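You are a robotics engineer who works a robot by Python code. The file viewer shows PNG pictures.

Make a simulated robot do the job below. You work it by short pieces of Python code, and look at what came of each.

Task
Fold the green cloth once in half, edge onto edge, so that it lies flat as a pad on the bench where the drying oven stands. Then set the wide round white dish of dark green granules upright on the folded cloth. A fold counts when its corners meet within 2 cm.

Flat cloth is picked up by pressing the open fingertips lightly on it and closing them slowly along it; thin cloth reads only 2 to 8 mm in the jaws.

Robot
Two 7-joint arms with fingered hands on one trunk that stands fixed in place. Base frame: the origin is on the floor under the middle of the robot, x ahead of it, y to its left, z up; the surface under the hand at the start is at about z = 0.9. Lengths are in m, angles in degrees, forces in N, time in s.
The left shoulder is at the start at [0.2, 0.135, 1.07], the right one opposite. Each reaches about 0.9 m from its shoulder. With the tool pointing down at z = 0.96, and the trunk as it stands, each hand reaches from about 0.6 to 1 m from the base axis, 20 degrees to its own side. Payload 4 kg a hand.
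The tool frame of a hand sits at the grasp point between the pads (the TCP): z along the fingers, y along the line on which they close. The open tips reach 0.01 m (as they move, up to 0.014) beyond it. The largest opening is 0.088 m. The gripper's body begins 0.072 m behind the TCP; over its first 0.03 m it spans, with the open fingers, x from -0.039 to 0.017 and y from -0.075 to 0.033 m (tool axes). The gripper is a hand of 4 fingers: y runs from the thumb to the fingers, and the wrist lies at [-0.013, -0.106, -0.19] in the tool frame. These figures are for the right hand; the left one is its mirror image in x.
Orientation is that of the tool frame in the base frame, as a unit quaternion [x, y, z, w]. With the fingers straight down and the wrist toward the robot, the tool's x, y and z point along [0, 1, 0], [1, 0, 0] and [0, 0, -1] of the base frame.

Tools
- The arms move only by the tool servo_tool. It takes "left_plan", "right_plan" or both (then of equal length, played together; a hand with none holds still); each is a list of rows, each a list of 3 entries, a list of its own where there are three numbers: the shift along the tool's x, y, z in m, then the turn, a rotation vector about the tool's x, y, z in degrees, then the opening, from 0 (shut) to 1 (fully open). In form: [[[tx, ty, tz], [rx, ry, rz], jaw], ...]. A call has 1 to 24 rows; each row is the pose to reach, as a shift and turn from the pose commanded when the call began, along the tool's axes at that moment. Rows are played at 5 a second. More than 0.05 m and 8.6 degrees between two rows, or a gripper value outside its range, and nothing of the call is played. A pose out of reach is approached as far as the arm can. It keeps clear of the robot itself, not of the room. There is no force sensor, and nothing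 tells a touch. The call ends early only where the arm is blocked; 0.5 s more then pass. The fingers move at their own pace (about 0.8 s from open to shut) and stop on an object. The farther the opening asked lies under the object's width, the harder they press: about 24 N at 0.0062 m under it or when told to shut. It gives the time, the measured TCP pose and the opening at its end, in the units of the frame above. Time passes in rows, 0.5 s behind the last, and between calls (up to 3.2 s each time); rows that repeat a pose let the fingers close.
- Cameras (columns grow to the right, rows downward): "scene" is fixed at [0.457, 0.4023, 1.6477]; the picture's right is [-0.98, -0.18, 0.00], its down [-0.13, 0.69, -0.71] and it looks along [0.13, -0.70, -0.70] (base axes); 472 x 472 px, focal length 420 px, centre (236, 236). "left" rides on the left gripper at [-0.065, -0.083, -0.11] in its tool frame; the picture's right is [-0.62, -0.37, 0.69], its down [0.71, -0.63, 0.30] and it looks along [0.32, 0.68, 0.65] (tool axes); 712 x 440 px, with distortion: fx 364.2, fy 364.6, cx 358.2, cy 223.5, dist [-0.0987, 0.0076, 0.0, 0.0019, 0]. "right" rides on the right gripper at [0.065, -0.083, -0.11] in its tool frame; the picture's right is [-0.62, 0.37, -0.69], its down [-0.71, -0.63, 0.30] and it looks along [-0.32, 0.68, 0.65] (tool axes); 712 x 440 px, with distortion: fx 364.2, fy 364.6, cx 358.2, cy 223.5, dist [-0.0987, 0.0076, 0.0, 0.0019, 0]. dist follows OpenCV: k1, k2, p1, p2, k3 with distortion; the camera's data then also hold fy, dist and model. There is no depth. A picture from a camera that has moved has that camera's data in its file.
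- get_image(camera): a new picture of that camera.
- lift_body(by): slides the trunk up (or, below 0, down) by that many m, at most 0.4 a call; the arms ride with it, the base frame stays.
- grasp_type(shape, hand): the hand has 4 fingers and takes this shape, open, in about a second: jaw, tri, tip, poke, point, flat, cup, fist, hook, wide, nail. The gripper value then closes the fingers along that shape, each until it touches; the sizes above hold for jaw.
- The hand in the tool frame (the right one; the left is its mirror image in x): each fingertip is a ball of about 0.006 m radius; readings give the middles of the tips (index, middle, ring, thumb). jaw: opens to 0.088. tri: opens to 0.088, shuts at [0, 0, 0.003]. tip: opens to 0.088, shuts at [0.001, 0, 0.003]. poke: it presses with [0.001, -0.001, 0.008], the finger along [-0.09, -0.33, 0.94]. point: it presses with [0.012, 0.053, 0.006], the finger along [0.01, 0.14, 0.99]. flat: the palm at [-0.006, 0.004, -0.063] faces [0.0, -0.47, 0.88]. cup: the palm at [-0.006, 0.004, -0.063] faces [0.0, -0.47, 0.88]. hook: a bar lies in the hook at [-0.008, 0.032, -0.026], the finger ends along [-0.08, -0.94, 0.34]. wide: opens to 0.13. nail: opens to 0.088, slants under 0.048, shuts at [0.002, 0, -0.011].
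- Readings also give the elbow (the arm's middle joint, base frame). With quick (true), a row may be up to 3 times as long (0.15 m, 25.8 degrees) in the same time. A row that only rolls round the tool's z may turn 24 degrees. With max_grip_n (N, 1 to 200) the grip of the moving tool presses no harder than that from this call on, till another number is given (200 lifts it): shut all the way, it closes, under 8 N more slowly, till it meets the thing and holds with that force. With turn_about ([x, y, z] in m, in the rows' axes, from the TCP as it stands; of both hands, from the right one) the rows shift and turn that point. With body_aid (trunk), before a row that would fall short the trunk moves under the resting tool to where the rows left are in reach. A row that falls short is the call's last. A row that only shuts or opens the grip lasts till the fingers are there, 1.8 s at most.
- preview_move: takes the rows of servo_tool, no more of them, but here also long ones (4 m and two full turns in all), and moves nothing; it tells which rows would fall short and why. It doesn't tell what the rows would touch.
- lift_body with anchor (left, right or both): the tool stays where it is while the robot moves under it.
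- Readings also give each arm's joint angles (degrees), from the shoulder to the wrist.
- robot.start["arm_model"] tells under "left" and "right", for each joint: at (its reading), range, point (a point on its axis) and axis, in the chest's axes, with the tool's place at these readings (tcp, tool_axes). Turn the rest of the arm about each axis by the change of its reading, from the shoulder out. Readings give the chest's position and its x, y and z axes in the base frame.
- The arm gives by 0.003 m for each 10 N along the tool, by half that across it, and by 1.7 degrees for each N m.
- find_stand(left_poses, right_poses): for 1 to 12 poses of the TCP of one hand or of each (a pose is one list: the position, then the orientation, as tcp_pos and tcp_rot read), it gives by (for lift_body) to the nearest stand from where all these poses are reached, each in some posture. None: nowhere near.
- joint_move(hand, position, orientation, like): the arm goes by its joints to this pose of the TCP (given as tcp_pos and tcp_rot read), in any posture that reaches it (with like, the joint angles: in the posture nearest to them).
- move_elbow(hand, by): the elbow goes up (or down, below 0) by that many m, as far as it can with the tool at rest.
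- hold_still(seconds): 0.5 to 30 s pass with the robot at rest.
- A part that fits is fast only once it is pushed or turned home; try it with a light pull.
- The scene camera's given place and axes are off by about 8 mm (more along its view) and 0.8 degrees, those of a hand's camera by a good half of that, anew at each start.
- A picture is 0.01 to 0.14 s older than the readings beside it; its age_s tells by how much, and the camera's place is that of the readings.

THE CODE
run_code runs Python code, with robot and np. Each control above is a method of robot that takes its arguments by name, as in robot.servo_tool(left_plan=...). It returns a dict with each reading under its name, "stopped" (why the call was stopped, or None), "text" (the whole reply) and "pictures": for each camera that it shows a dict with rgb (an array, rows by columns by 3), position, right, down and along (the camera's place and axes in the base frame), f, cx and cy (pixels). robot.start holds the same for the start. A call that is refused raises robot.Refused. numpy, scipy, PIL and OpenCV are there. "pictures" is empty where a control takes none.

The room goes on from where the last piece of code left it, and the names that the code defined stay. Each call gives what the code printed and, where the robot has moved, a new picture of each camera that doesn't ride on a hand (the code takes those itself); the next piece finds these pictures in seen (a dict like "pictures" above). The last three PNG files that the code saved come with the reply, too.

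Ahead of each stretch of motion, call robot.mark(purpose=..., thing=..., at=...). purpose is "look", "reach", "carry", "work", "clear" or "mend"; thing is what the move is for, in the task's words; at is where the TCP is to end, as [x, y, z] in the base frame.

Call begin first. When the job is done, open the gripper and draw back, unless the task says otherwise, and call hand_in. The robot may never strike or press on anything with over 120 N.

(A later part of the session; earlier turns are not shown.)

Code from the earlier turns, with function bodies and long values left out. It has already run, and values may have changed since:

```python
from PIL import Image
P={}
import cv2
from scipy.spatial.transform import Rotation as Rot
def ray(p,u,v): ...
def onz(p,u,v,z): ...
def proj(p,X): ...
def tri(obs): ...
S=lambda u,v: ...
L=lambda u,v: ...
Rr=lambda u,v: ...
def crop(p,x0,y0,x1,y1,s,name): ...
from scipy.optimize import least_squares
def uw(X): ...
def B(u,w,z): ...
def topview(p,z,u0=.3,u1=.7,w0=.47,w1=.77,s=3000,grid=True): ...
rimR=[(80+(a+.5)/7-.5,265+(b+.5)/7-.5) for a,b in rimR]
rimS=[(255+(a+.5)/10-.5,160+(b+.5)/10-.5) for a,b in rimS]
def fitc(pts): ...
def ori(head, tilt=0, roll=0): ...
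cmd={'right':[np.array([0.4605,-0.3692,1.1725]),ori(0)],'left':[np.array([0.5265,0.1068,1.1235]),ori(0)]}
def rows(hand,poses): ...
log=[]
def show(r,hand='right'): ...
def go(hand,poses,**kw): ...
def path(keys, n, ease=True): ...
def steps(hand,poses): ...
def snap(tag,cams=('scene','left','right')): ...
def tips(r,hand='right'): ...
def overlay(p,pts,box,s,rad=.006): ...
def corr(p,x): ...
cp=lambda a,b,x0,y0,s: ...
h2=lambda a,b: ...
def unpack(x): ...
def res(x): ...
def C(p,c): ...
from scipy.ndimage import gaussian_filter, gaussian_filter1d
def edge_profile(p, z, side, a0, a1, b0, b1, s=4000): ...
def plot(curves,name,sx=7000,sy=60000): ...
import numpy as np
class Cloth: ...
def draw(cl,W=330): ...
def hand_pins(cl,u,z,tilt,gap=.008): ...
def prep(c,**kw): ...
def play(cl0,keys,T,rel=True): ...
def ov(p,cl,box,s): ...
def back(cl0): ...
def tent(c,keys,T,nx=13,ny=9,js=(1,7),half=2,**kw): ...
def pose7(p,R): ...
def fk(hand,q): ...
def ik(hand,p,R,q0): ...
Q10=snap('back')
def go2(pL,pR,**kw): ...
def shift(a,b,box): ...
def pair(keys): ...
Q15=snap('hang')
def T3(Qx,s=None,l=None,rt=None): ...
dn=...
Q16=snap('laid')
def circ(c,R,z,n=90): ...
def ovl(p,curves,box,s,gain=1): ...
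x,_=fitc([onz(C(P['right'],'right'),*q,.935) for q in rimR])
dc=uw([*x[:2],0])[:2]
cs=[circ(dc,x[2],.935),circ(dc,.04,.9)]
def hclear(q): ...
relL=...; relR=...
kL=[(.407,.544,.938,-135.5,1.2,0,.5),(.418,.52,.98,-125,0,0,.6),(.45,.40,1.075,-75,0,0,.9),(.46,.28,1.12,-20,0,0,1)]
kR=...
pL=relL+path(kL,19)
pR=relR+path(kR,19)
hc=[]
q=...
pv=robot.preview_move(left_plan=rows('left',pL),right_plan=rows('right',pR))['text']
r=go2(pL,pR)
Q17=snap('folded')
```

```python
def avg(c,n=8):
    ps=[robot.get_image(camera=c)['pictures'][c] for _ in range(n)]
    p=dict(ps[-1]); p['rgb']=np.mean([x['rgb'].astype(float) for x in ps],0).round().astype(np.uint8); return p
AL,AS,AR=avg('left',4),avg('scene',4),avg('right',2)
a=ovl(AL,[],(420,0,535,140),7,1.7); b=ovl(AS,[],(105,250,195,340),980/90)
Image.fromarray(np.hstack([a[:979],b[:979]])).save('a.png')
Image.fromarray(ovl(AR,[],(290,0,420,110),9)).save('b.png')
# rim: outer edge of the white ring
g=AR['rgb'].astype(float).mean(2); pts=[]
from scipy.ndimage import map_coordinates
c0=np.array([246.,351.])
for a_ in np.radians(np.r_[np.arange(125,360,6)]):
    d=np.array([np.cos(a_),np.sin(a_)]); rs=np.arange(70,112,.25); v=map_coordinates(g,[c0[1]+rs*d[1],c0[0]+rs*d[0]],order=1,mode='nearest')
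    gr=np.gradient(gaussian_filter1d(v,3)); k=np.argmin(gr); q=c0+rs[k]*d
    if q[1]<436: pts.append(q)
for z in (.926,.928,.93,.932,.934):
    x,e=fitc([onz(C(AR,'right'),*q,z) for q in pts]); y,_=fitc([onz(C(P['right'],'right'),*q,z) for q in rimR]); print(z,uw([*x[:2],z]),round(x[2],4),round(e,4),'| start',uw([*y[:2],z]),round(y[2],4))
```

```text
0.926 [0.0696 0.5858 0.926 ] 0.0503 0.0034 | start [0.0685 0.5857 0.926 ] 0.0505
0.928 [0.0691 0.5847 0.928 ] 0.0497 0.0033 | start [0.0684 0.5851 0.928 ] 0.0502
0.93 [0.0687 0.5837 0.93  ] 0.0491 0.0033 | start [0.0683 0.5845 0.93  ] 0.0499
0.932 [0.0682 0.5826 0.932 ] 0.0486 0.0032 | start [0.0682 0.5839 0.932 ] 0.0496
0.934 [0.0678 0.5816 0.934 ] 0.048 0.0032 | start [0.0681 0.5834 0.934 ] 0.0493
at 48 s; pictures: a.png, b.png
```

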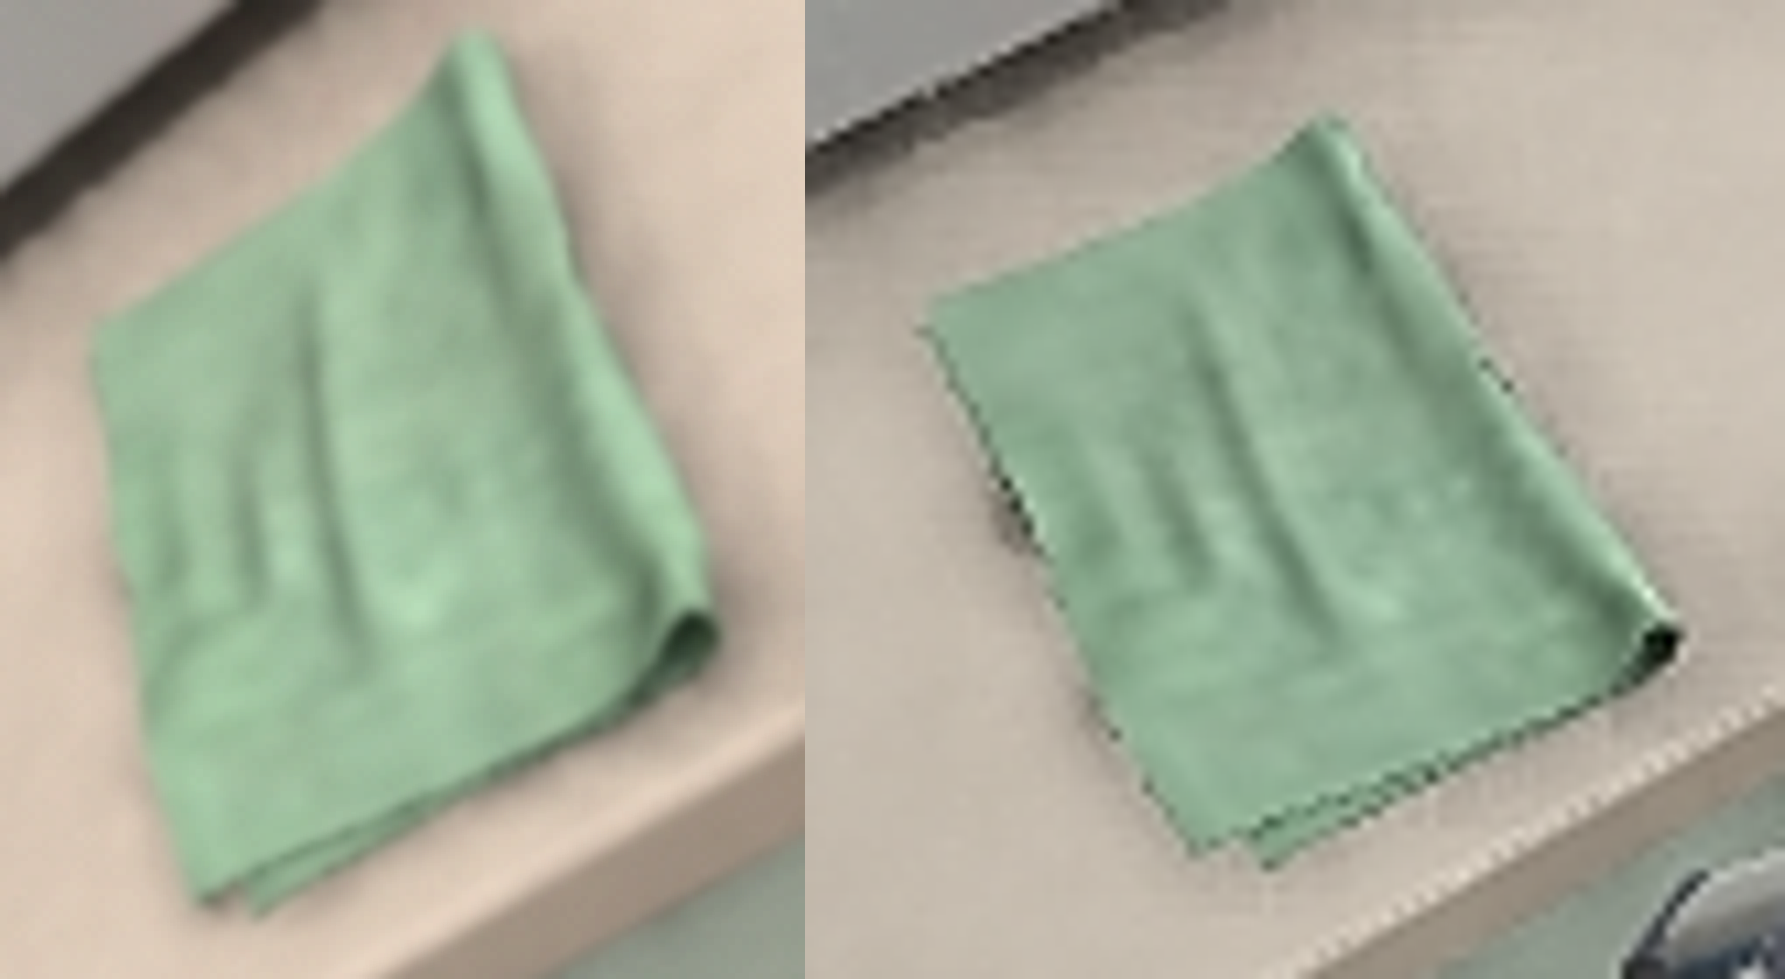

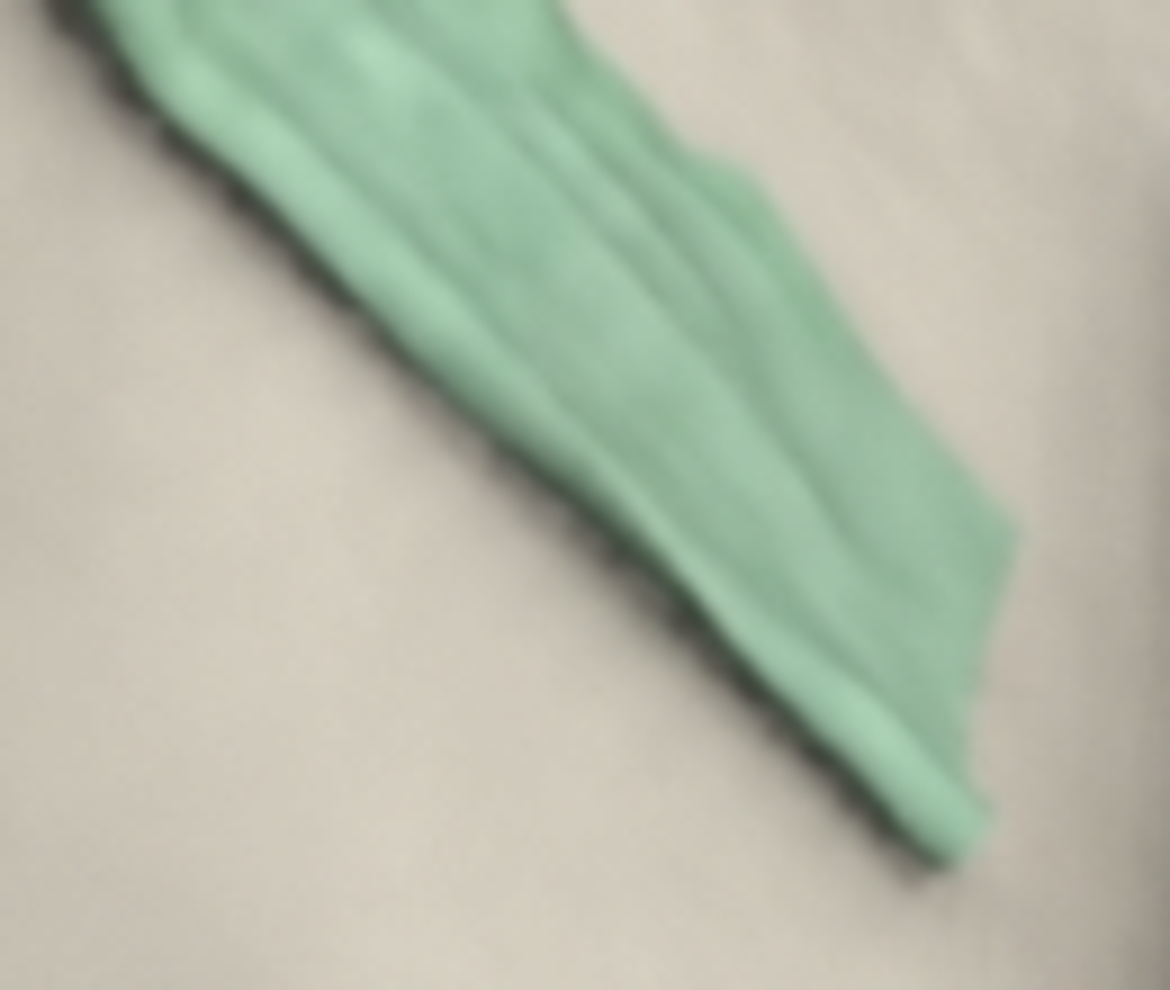

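```python
robot.mark(purpose='reach',thing='white dish of dark green granules',at=[float(a) for a in B(.0695,.582,.918)])
r=robot.grasp_type(shape='wide',hand='right'); show(r); print(r['right_shape'])
Q18=snap('wide',('scene','right'))
Image.fromarray(ovl(Q18['scene'],[],(240,130,370,255),9)).save('scene.png')
```

```text
t 48.9 stopped None tcp uw [0.0849 0.5803 0.9954] cmd [0.085 0.58  0.995] rot err [-0.1   0.06 -0.07] w 0.1273
 tips [[0.0049, 0.0695, -0.0101], [-0.0093, 0.0692, -0.0105], [-0.0236, 0.0677, -0.012], [-0.0007, -0.0703, -0.0125]] elbow [0.011  0.3341 1.4185] q [73.5, 11.0, 18.3, 132.3, 52.1, 43.6, -121.6] chest [0.2015, 0.0004, 1.07]
wide
at 49 s; pictures: scene, right.png, scene.png
```

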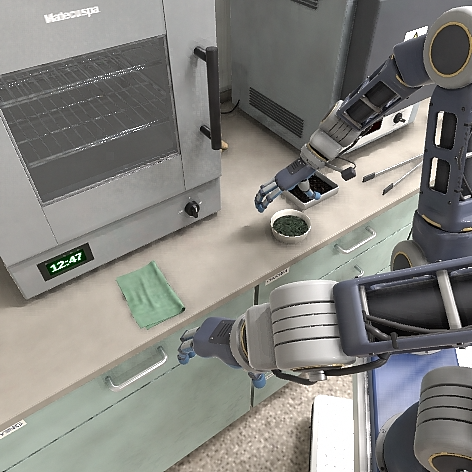

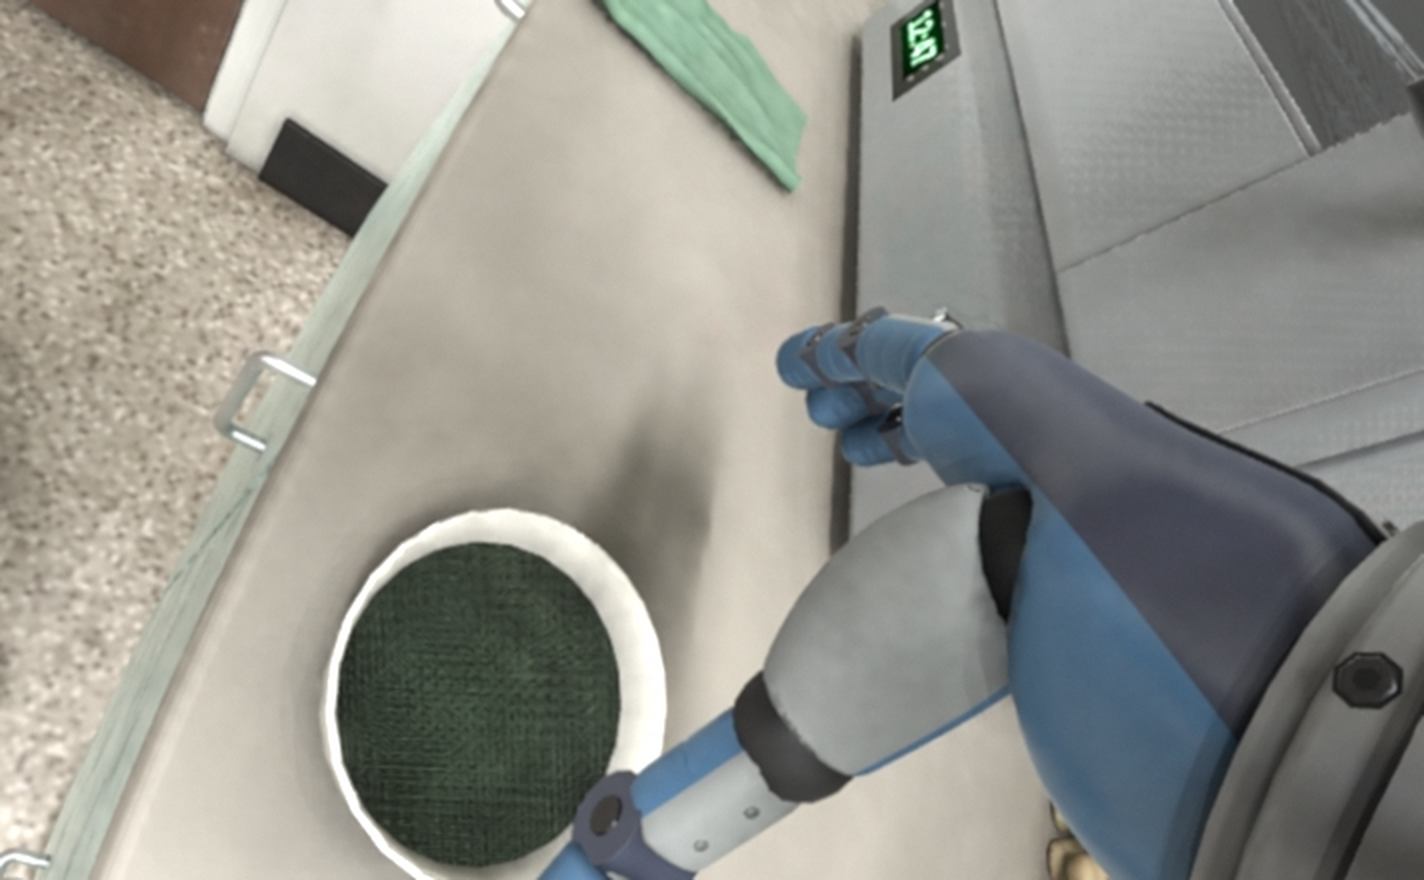

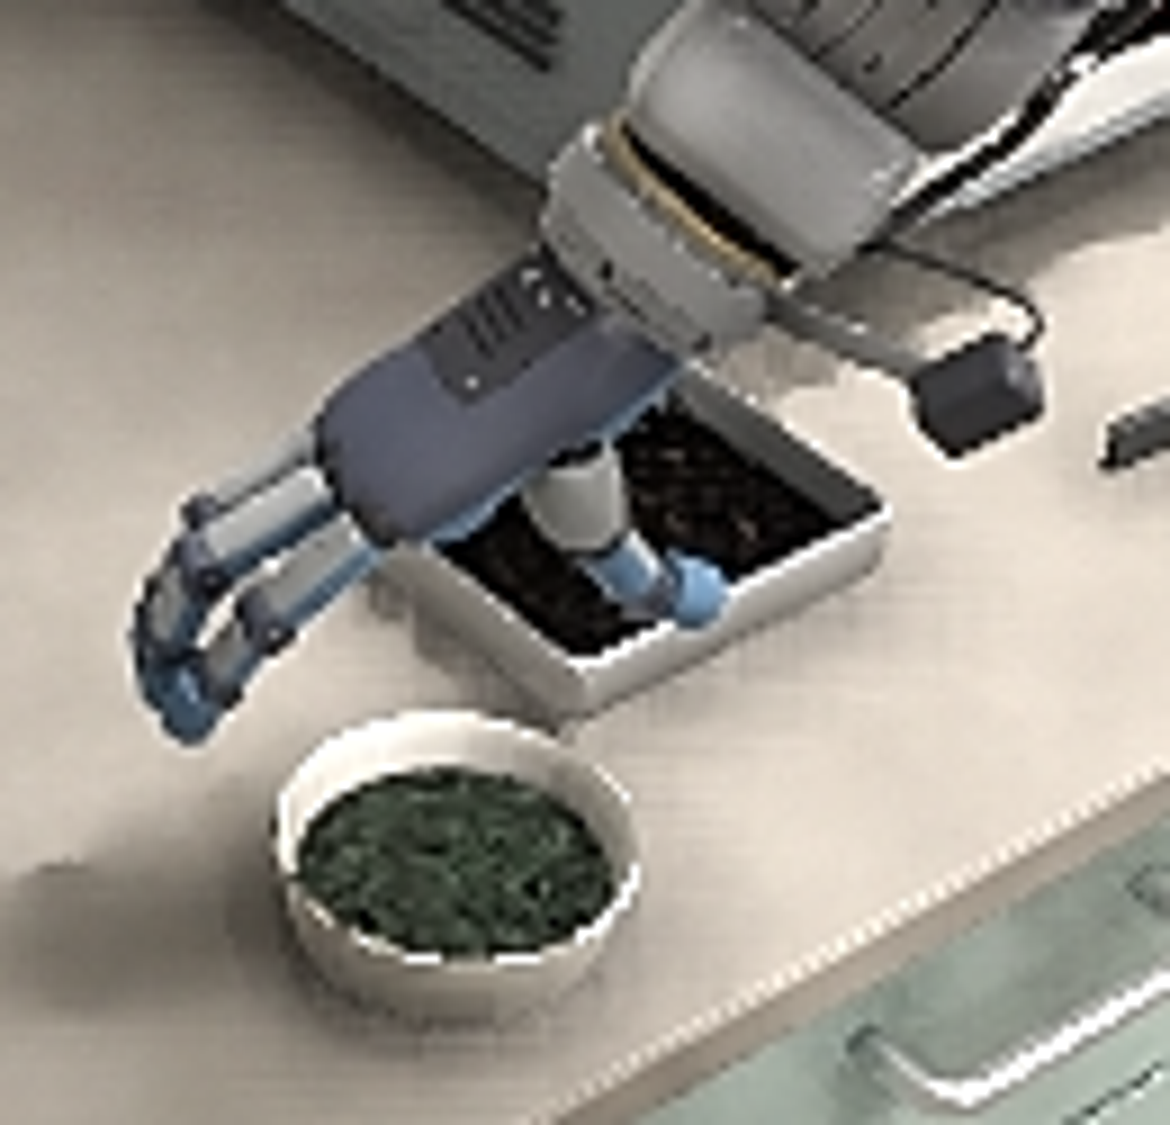

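```python
def intool(p,r,uv,xp):
    o,d=ray(C(p,'right'),*h2(*uv)); R=Rot.from_quat(r['right_tcp_rot']).inv(); o=R.apply(o-np.array(r['right_tcp_pos'])); d=R.apply(d)
    return o+d*(xp-o[0])/d[0]
rj=log[-1]
for n,p,rr_,pts in [('jaw open',Q17['right'],rj,dict(pivot=((601,747),.008),tip=((553,820),0),ring=((770,705),0),ipiv=((753,403),.012),ipip=((804,383),.012),itip=((741,424),.005))),
                 ('wide',Q18['right'],r,dict(pivot=((606,815),.008),ring=((790,737),0),ipiv=((815,337),.012),ipip=((855,325),.012),itip=((803,362),.005))),
                 ('j.48',Q10['right'],[l for l in log if l['clock']==26.1][0],dict(pivot=((632,700),.008),tip=((618,714),0),ring=((780,722),0)))]:
    print(n,{k:intool(p,rr_,*v) for k,v in pts.items()})
Image.fromarray(np.hstack([ovl(P['scene'],[],(265,85,340,150),10),ovl(Q17['scene'],[],(252,160,327,225),10)])).save('a.png')
```

```text
jaw open {'pivot': array([ 0.008 , -0.0421, -0.0129]), 'tip': array([ 0.    , -0.0507,  0.0035]), 'ring': array([ 0.    , -0.0308, -0.0372]), 'ipiv': array([ 0.012 ,  0.0461, -0.0087]), 'ipip': array([ 0.012 ,  0.044 , -0.0252]), 'itip': array([0.005 , 0.0533, 0.0047])}
wide {'pivot': array([ 0.008 , -0.0535, -0.0213]), 'ring': array([ 0.    , -0.037 , -0.0418]), 'ipiv': array([ 0.012 ,  0.0658, -0.0191]), 'ipip': array([ 0.012 ,  0.0607, -0.0327]), 'itip': array([ 0.005 ,  0.072 , -0.0077])}
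j.48 {'pivot': array([ 0.008 , -0.0338, -0.0148]), 'tip': array([ 0.    , -0.0299,  0.0008]), 'ring': array([ 0.    , -0.0343, -0.0402])}
at 49 s; pictures: a.png
```

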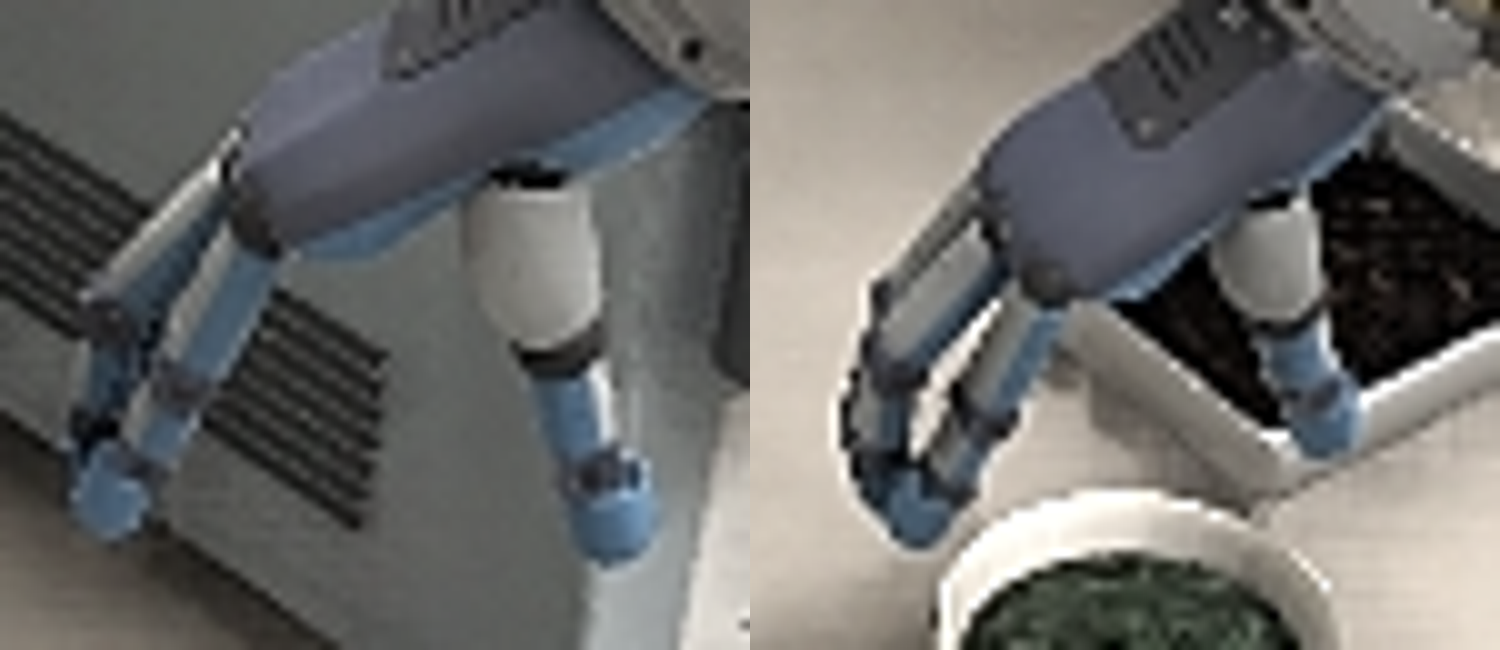

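```python
sR=uw(cmd['right'][0])
pl=path([(*sR,25,0,0,1),(.0715,.582,.962,25,-1.5,0,.96),(.0695,.582,.940,25,-2,0,.92),(.0695,.582,.922,25,-2,0,.89)],7)
print(robot.preview_move(right_plan=rows('right',pl))['text'])
r=go('right',pl,max_grip_n=20)
print([uw(t) for t in tips(r)])
Q19=snap('around',('scene','right'))
Image.fromarray(ovl(Q19['scene'],[],(240,160,350,260),10)).save('scene.png')
```

```text
every row is in reach
right fingertips at the last pose, as now bent (base frame): [[0.521, -0.329, 0.931], [0.527, -0.341, 0.93], [0.532, -0.355, 0.931], [0.398, -0.394, 0.937]]
t 50.8 stopped None tcp uw [0.0684 0.5813 0.9227] cmd [0.0695 0.582  0.922 ] rot err [0.03 0.2  0.09] w 0.1163
 tips [[0.0052, 0.0596, -0.0045], [-0.0085, 0.0632, -0.0047], [-0.0229, 0.0649, -0.0073], [0.0, -0.0597, -0.0056]] elbow [-0.0289  0.3895  1.3905] q [74.7, 22.4, 18.7, 134.4, 57.7, 33.4, -134.2] chest [0.2015, 0.0004, 1.07]
[array([0.1262, 0.597 , 0.9251]), array([0.1249, 0.6111, 0.9251]), array([0.1217, 0.6252, 0.9276]), array([0.0125, 0.5609, 0.9304])]
at 51 s; pictures: scene, right.png, scene.png
```

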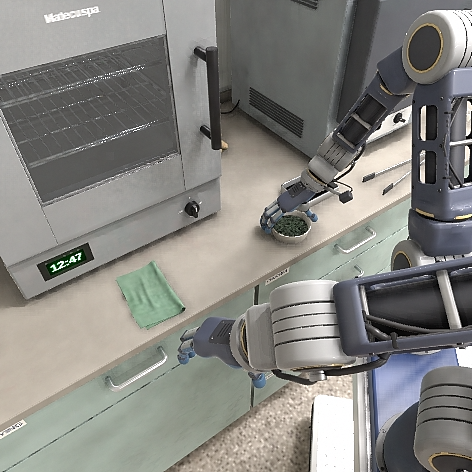

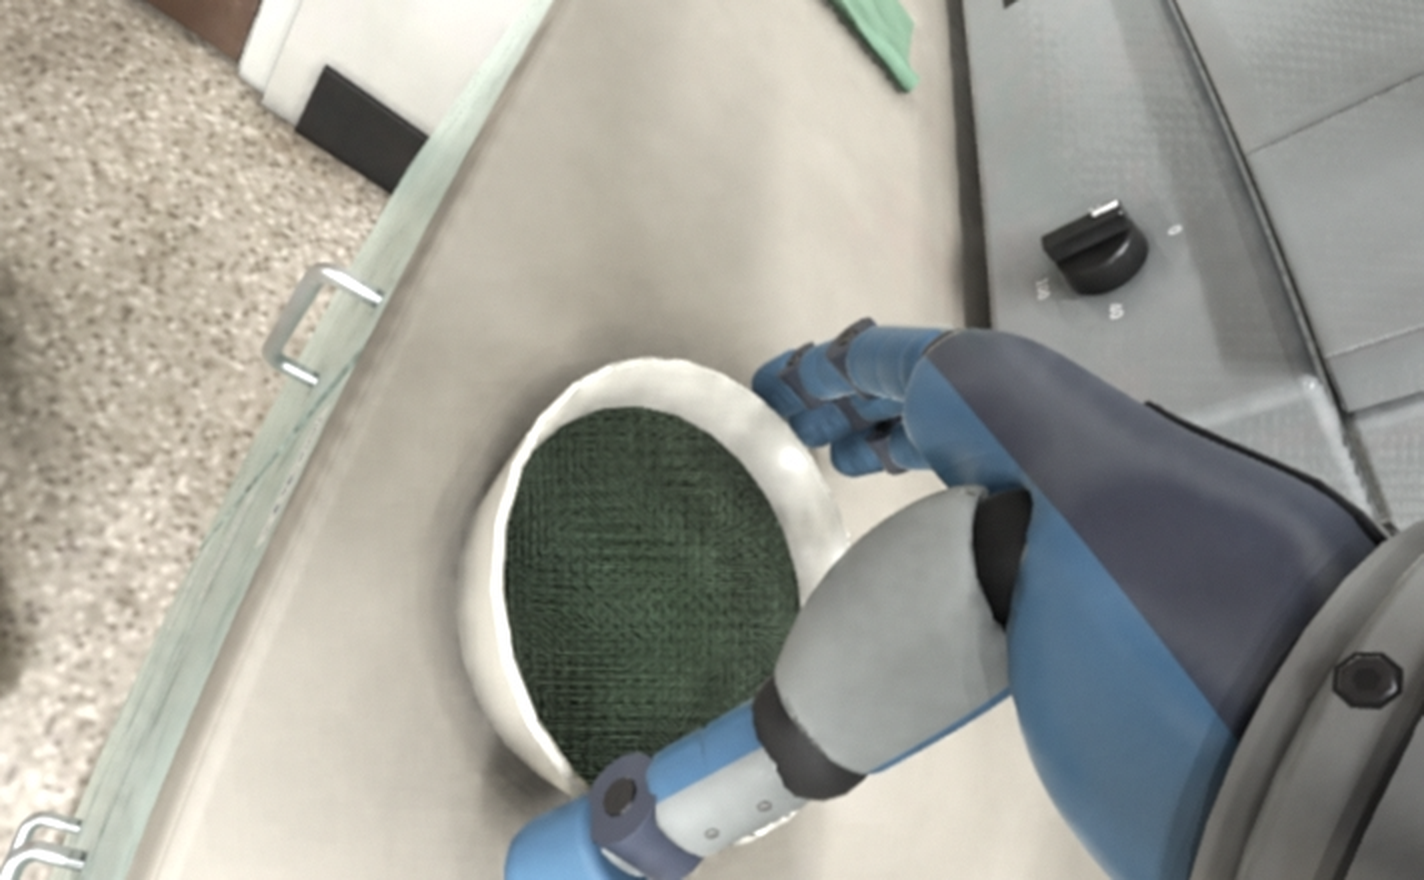

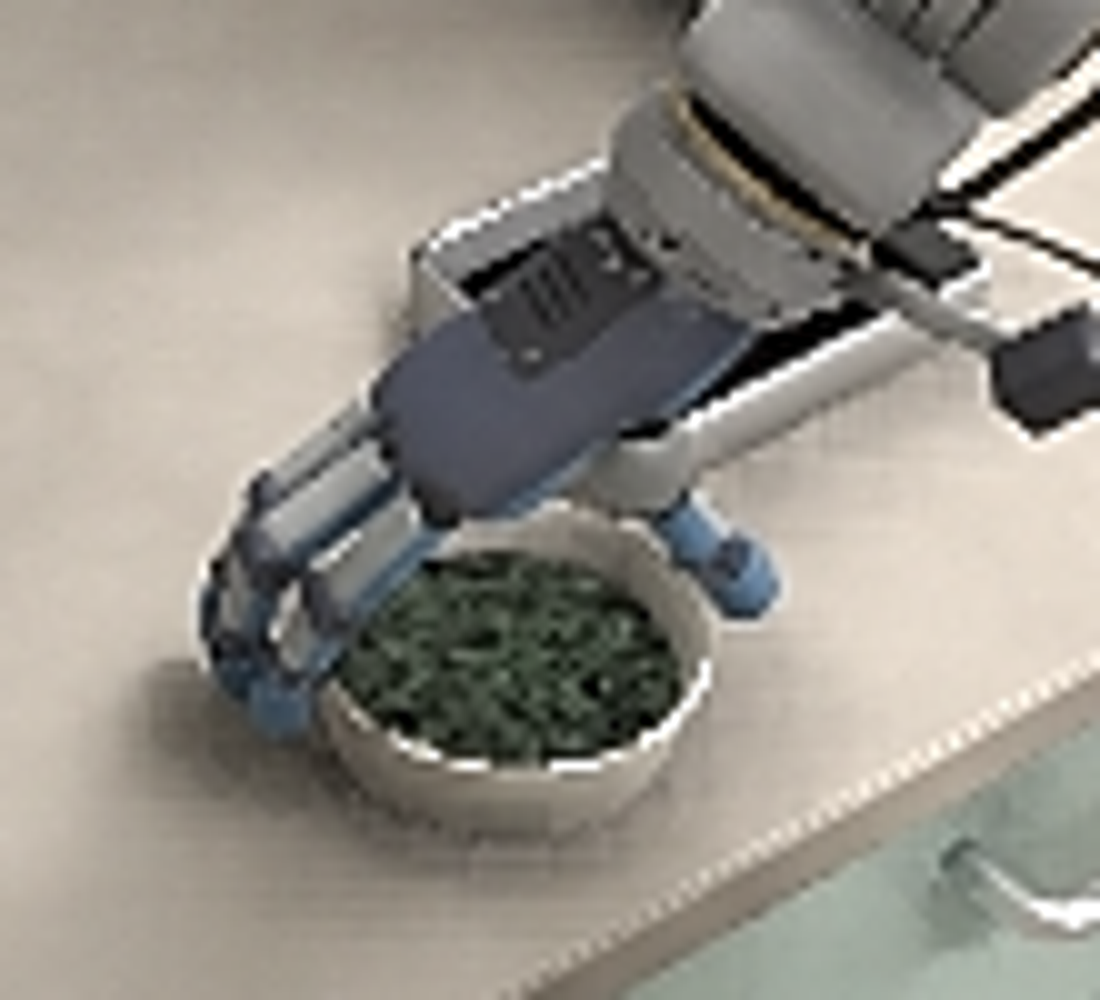

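```python
rim3=[h2(*q) for q in [(540,414),(580,379),(620,361),(660,358),(700,365),(745,387),(790,428),(825,480),(845,535),(492,580),(497,640),(520,710),(555,770),(507,480),(495,530)]]
rim2=[h2(*q) for q in [(500,509),(570,530),(625,585),(655,640),(667,700),(410,541),(350,610),(323,710),(340,800),(390,865),(450,519)]]
def rr(x):
    out=[]
    for p,pts_,wt in [(P['right'],rimR,.5),(Q18['right'],rim2,1),(Q19['right'],rim3,1)]:
        X=np.array([uw(onz(C(p,'right'),*q,x[2])) for q in pts_]); out+=list((np.linalg.norm(X[:,:2]-x[:2],axis=1)-x[3])*wt)
    return np.array(out)
s=least_squares(rr,[.068,.585,.93,.05],x_scale=.01); print(s.x,np.abs(s.fun).max())
Image.fromarray(ovl(C(Q19['right'],'right'),[circ(s.x[:2],s.x[3],s.x[2]),circ(s.x[:2],.042,.9)],(200,140,480,440),4)).save('a.png')
print([ (round(np.linalg.norm(uw(t)[:2]-s.x[:2]),4),round(t[2],4)) for t in tips(r)])
```

```text
[0.0684 0.584  0.9289 0.0494] 0.0017572874295928298
[(np.float64(0.0593), np.float64(0.9251)), (np.float64(0.0626), np.float64(0.9251)), (np.float64(0.0673), np.float64(0.9276)), (np.float64(0.0605), np.float64(0.9304))]
at 51 s; pictures: a.png
```

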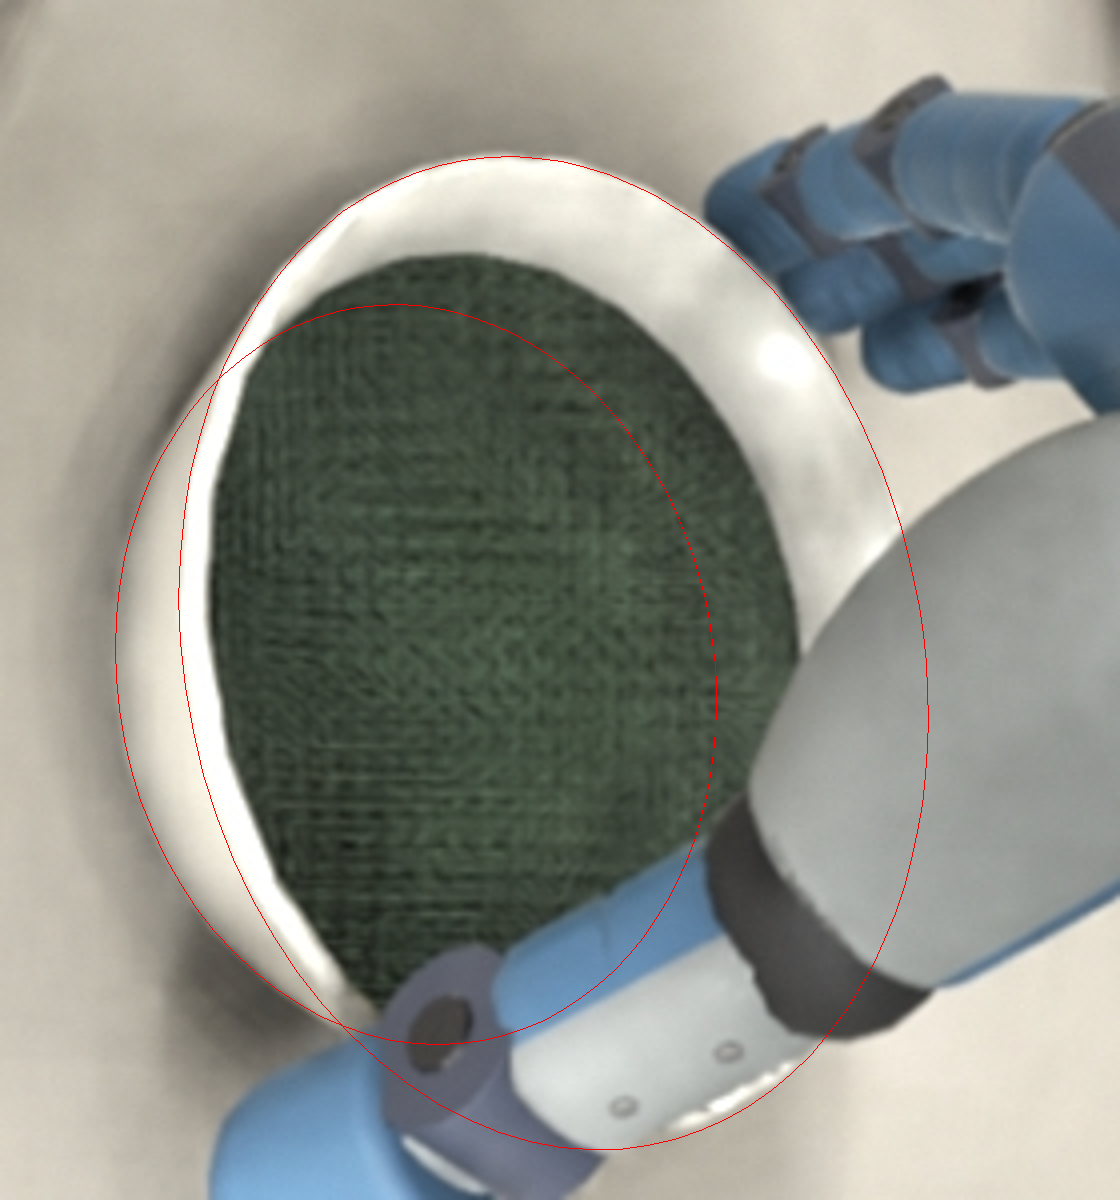

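```python
pl=[(B(.0695,.5818,z),ori(25,-1.2),j) for z,j in [(.9195,.89),(.9188,.85),(.9188,.81),(.9188,.77),(.9188,.73),(.9188,.67),(.9188,.67)]]
r=go('right',pl,max_grip_n=20)
print([ (round(np.linalg.norm(uw(t)[:2]-s.x[:2]),4),round(t[2],4)) for t in tips(r)])
Q20=snap('grip',('scene','right'))
Image.fromarray(ovl(Q20['scene'],[],(240,160,350,260),10)).save('scene.png')
Image.fromarray(ovl(C(Q20['right'],'right'),[circ(s.x[:2],s.x[3],s.x[2]),circ(s.x[:2],.042,.9)],(200,140,480,440),4)).save('right.png')
```

```text
t 53.2 stopped None tcp uw [0.0699 0.5807 0.9208] cmd [0.0695 0.5818 0.9188] rot err [-0.15  0.15  0.09] w 0.0983
 tips [[0.0056, 0.054, -0.0006], [-0.0088, 0.0537, 0.0], [-0.0232, 0.0507, 0.0002], [0.0005, -0.0502, 0.0005]] elbow [-0.0308  0.3913  1.3894] q [75.7, 22.9, 19.3, 134.8, 59.3, 33.4, -136.4] chest [0.2014, 0.0004, 1.0701]
[(np.float64(0.055), np.float64(0.9204)), (np.float64(0.0541), np.float64(0.9198)), (np.float64(0.0545), np.float64(0.9196)), (np.float64(0.0502), np.float64(0.9212))]
at 53 s; pictures: scene, scene.png, right.png
```

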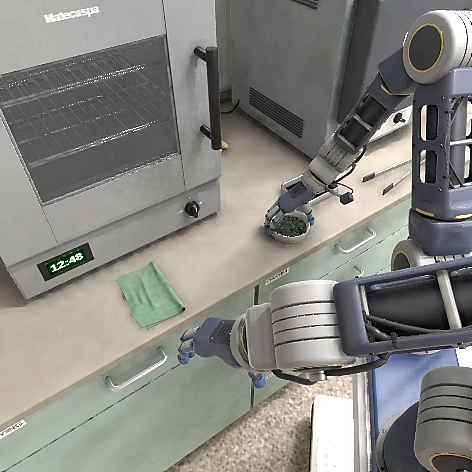

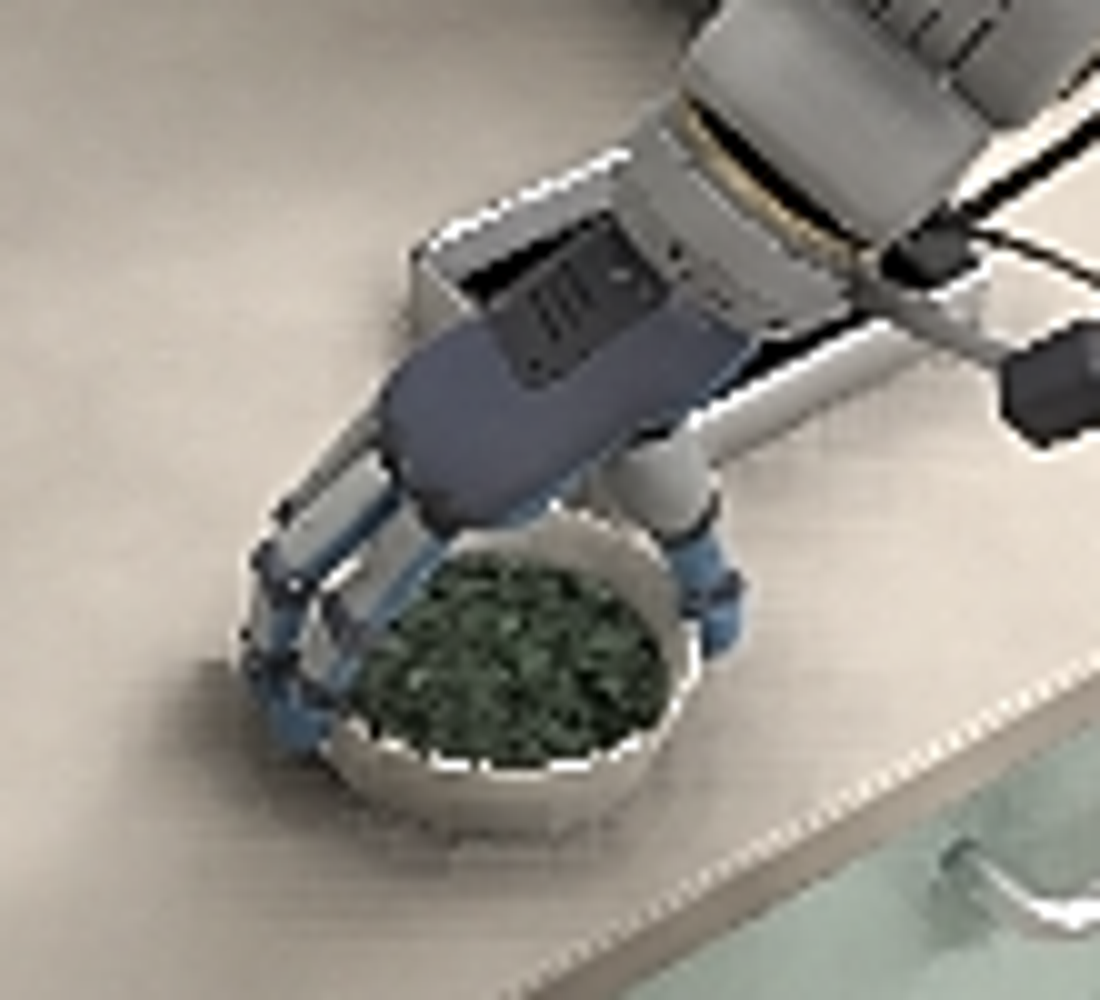

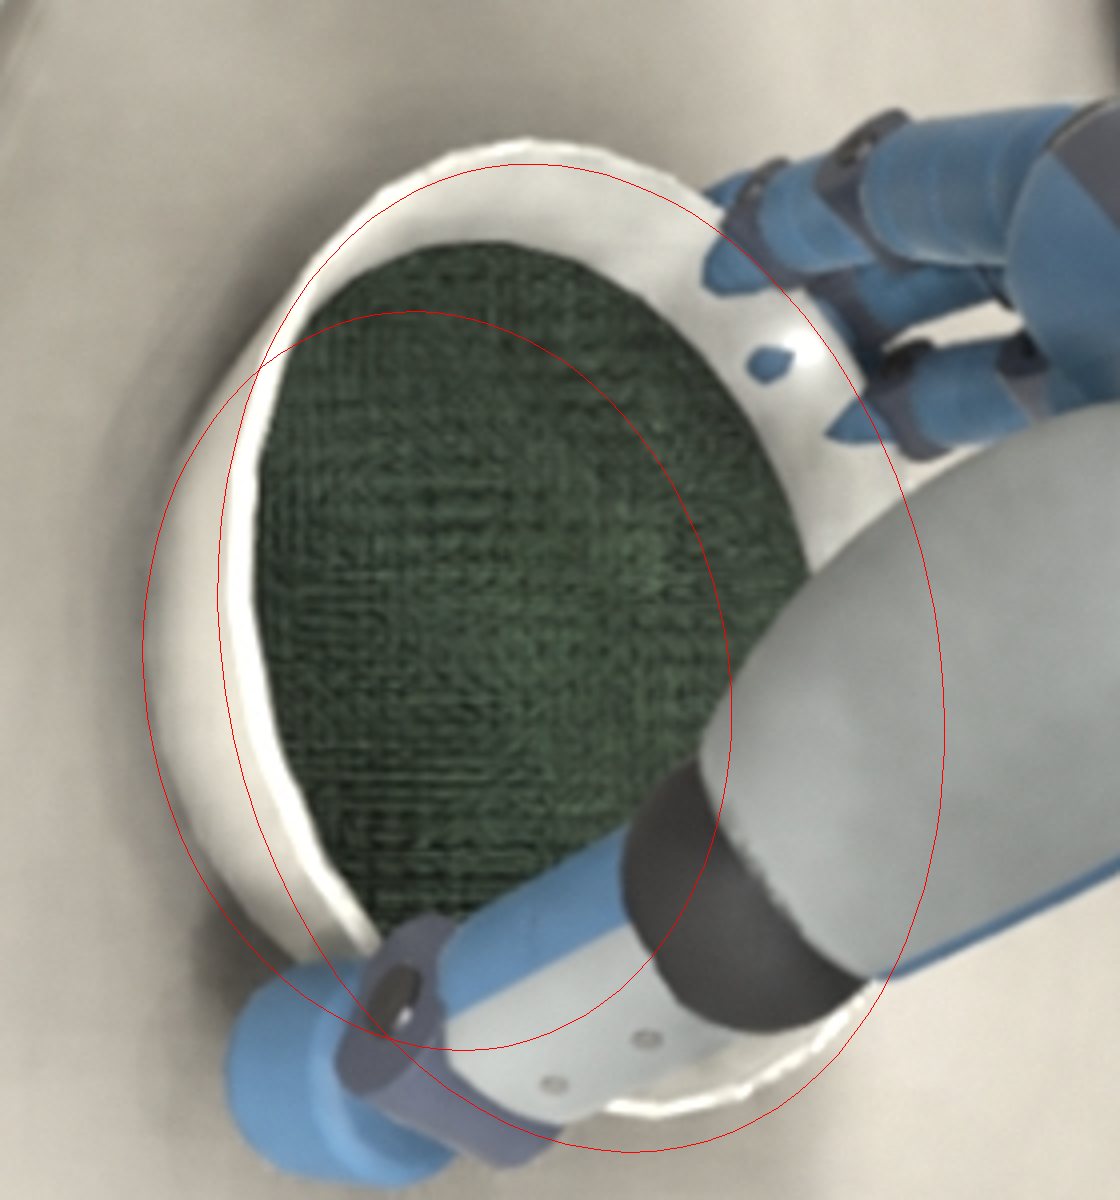

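```python
robot.mark(purpose='carry',thing='white dish of dark green granules',at=[float(a) for a in B(.447,.606,.925)])
pl=[(B(.0695+du,.5818,z),ori(25,-1.2),.67) for du,z in [(0,.9215),(0,.926),(.0005,.932),(.002,.938),(.004,.942)]]
r=go('right',pl)
Q21=snap('lifted',('scene','right'))
Image.fromarray(ovl(Q21['scene'],[],(240,160,350,260),10)).save('scene.png')
Image.fromarray(np.hstack([ovl(Q20['right'],[],(200,140,480,440),3),ovl(Q21['right'],[],(200,140,480,440),3)])).save('right.png')
```

```text
t 54.7 stopped None tcp uw [0.0727 0.5818 0.9431] cmd [0.0735 0.5818 0.942 ] rot err [-0.06  0.09  0.09] w 0.0733
 tips [[0.0046, 0.0447, 0.0031], [-0.0085, 0.0491, 0.0025], [-0.0235, 0.0478, 0.0006], [0.0005, -0.0382, 0.0035]] elbow [-0.0174  0.3742  1.3988] q [74.4, 19.1, 18.6, 134.1, 56.4, 36.1, -131.0] chest [0.2015, 0.0004, 1.07]
at 55 s; pictures: scene, scene.png, right.png
```

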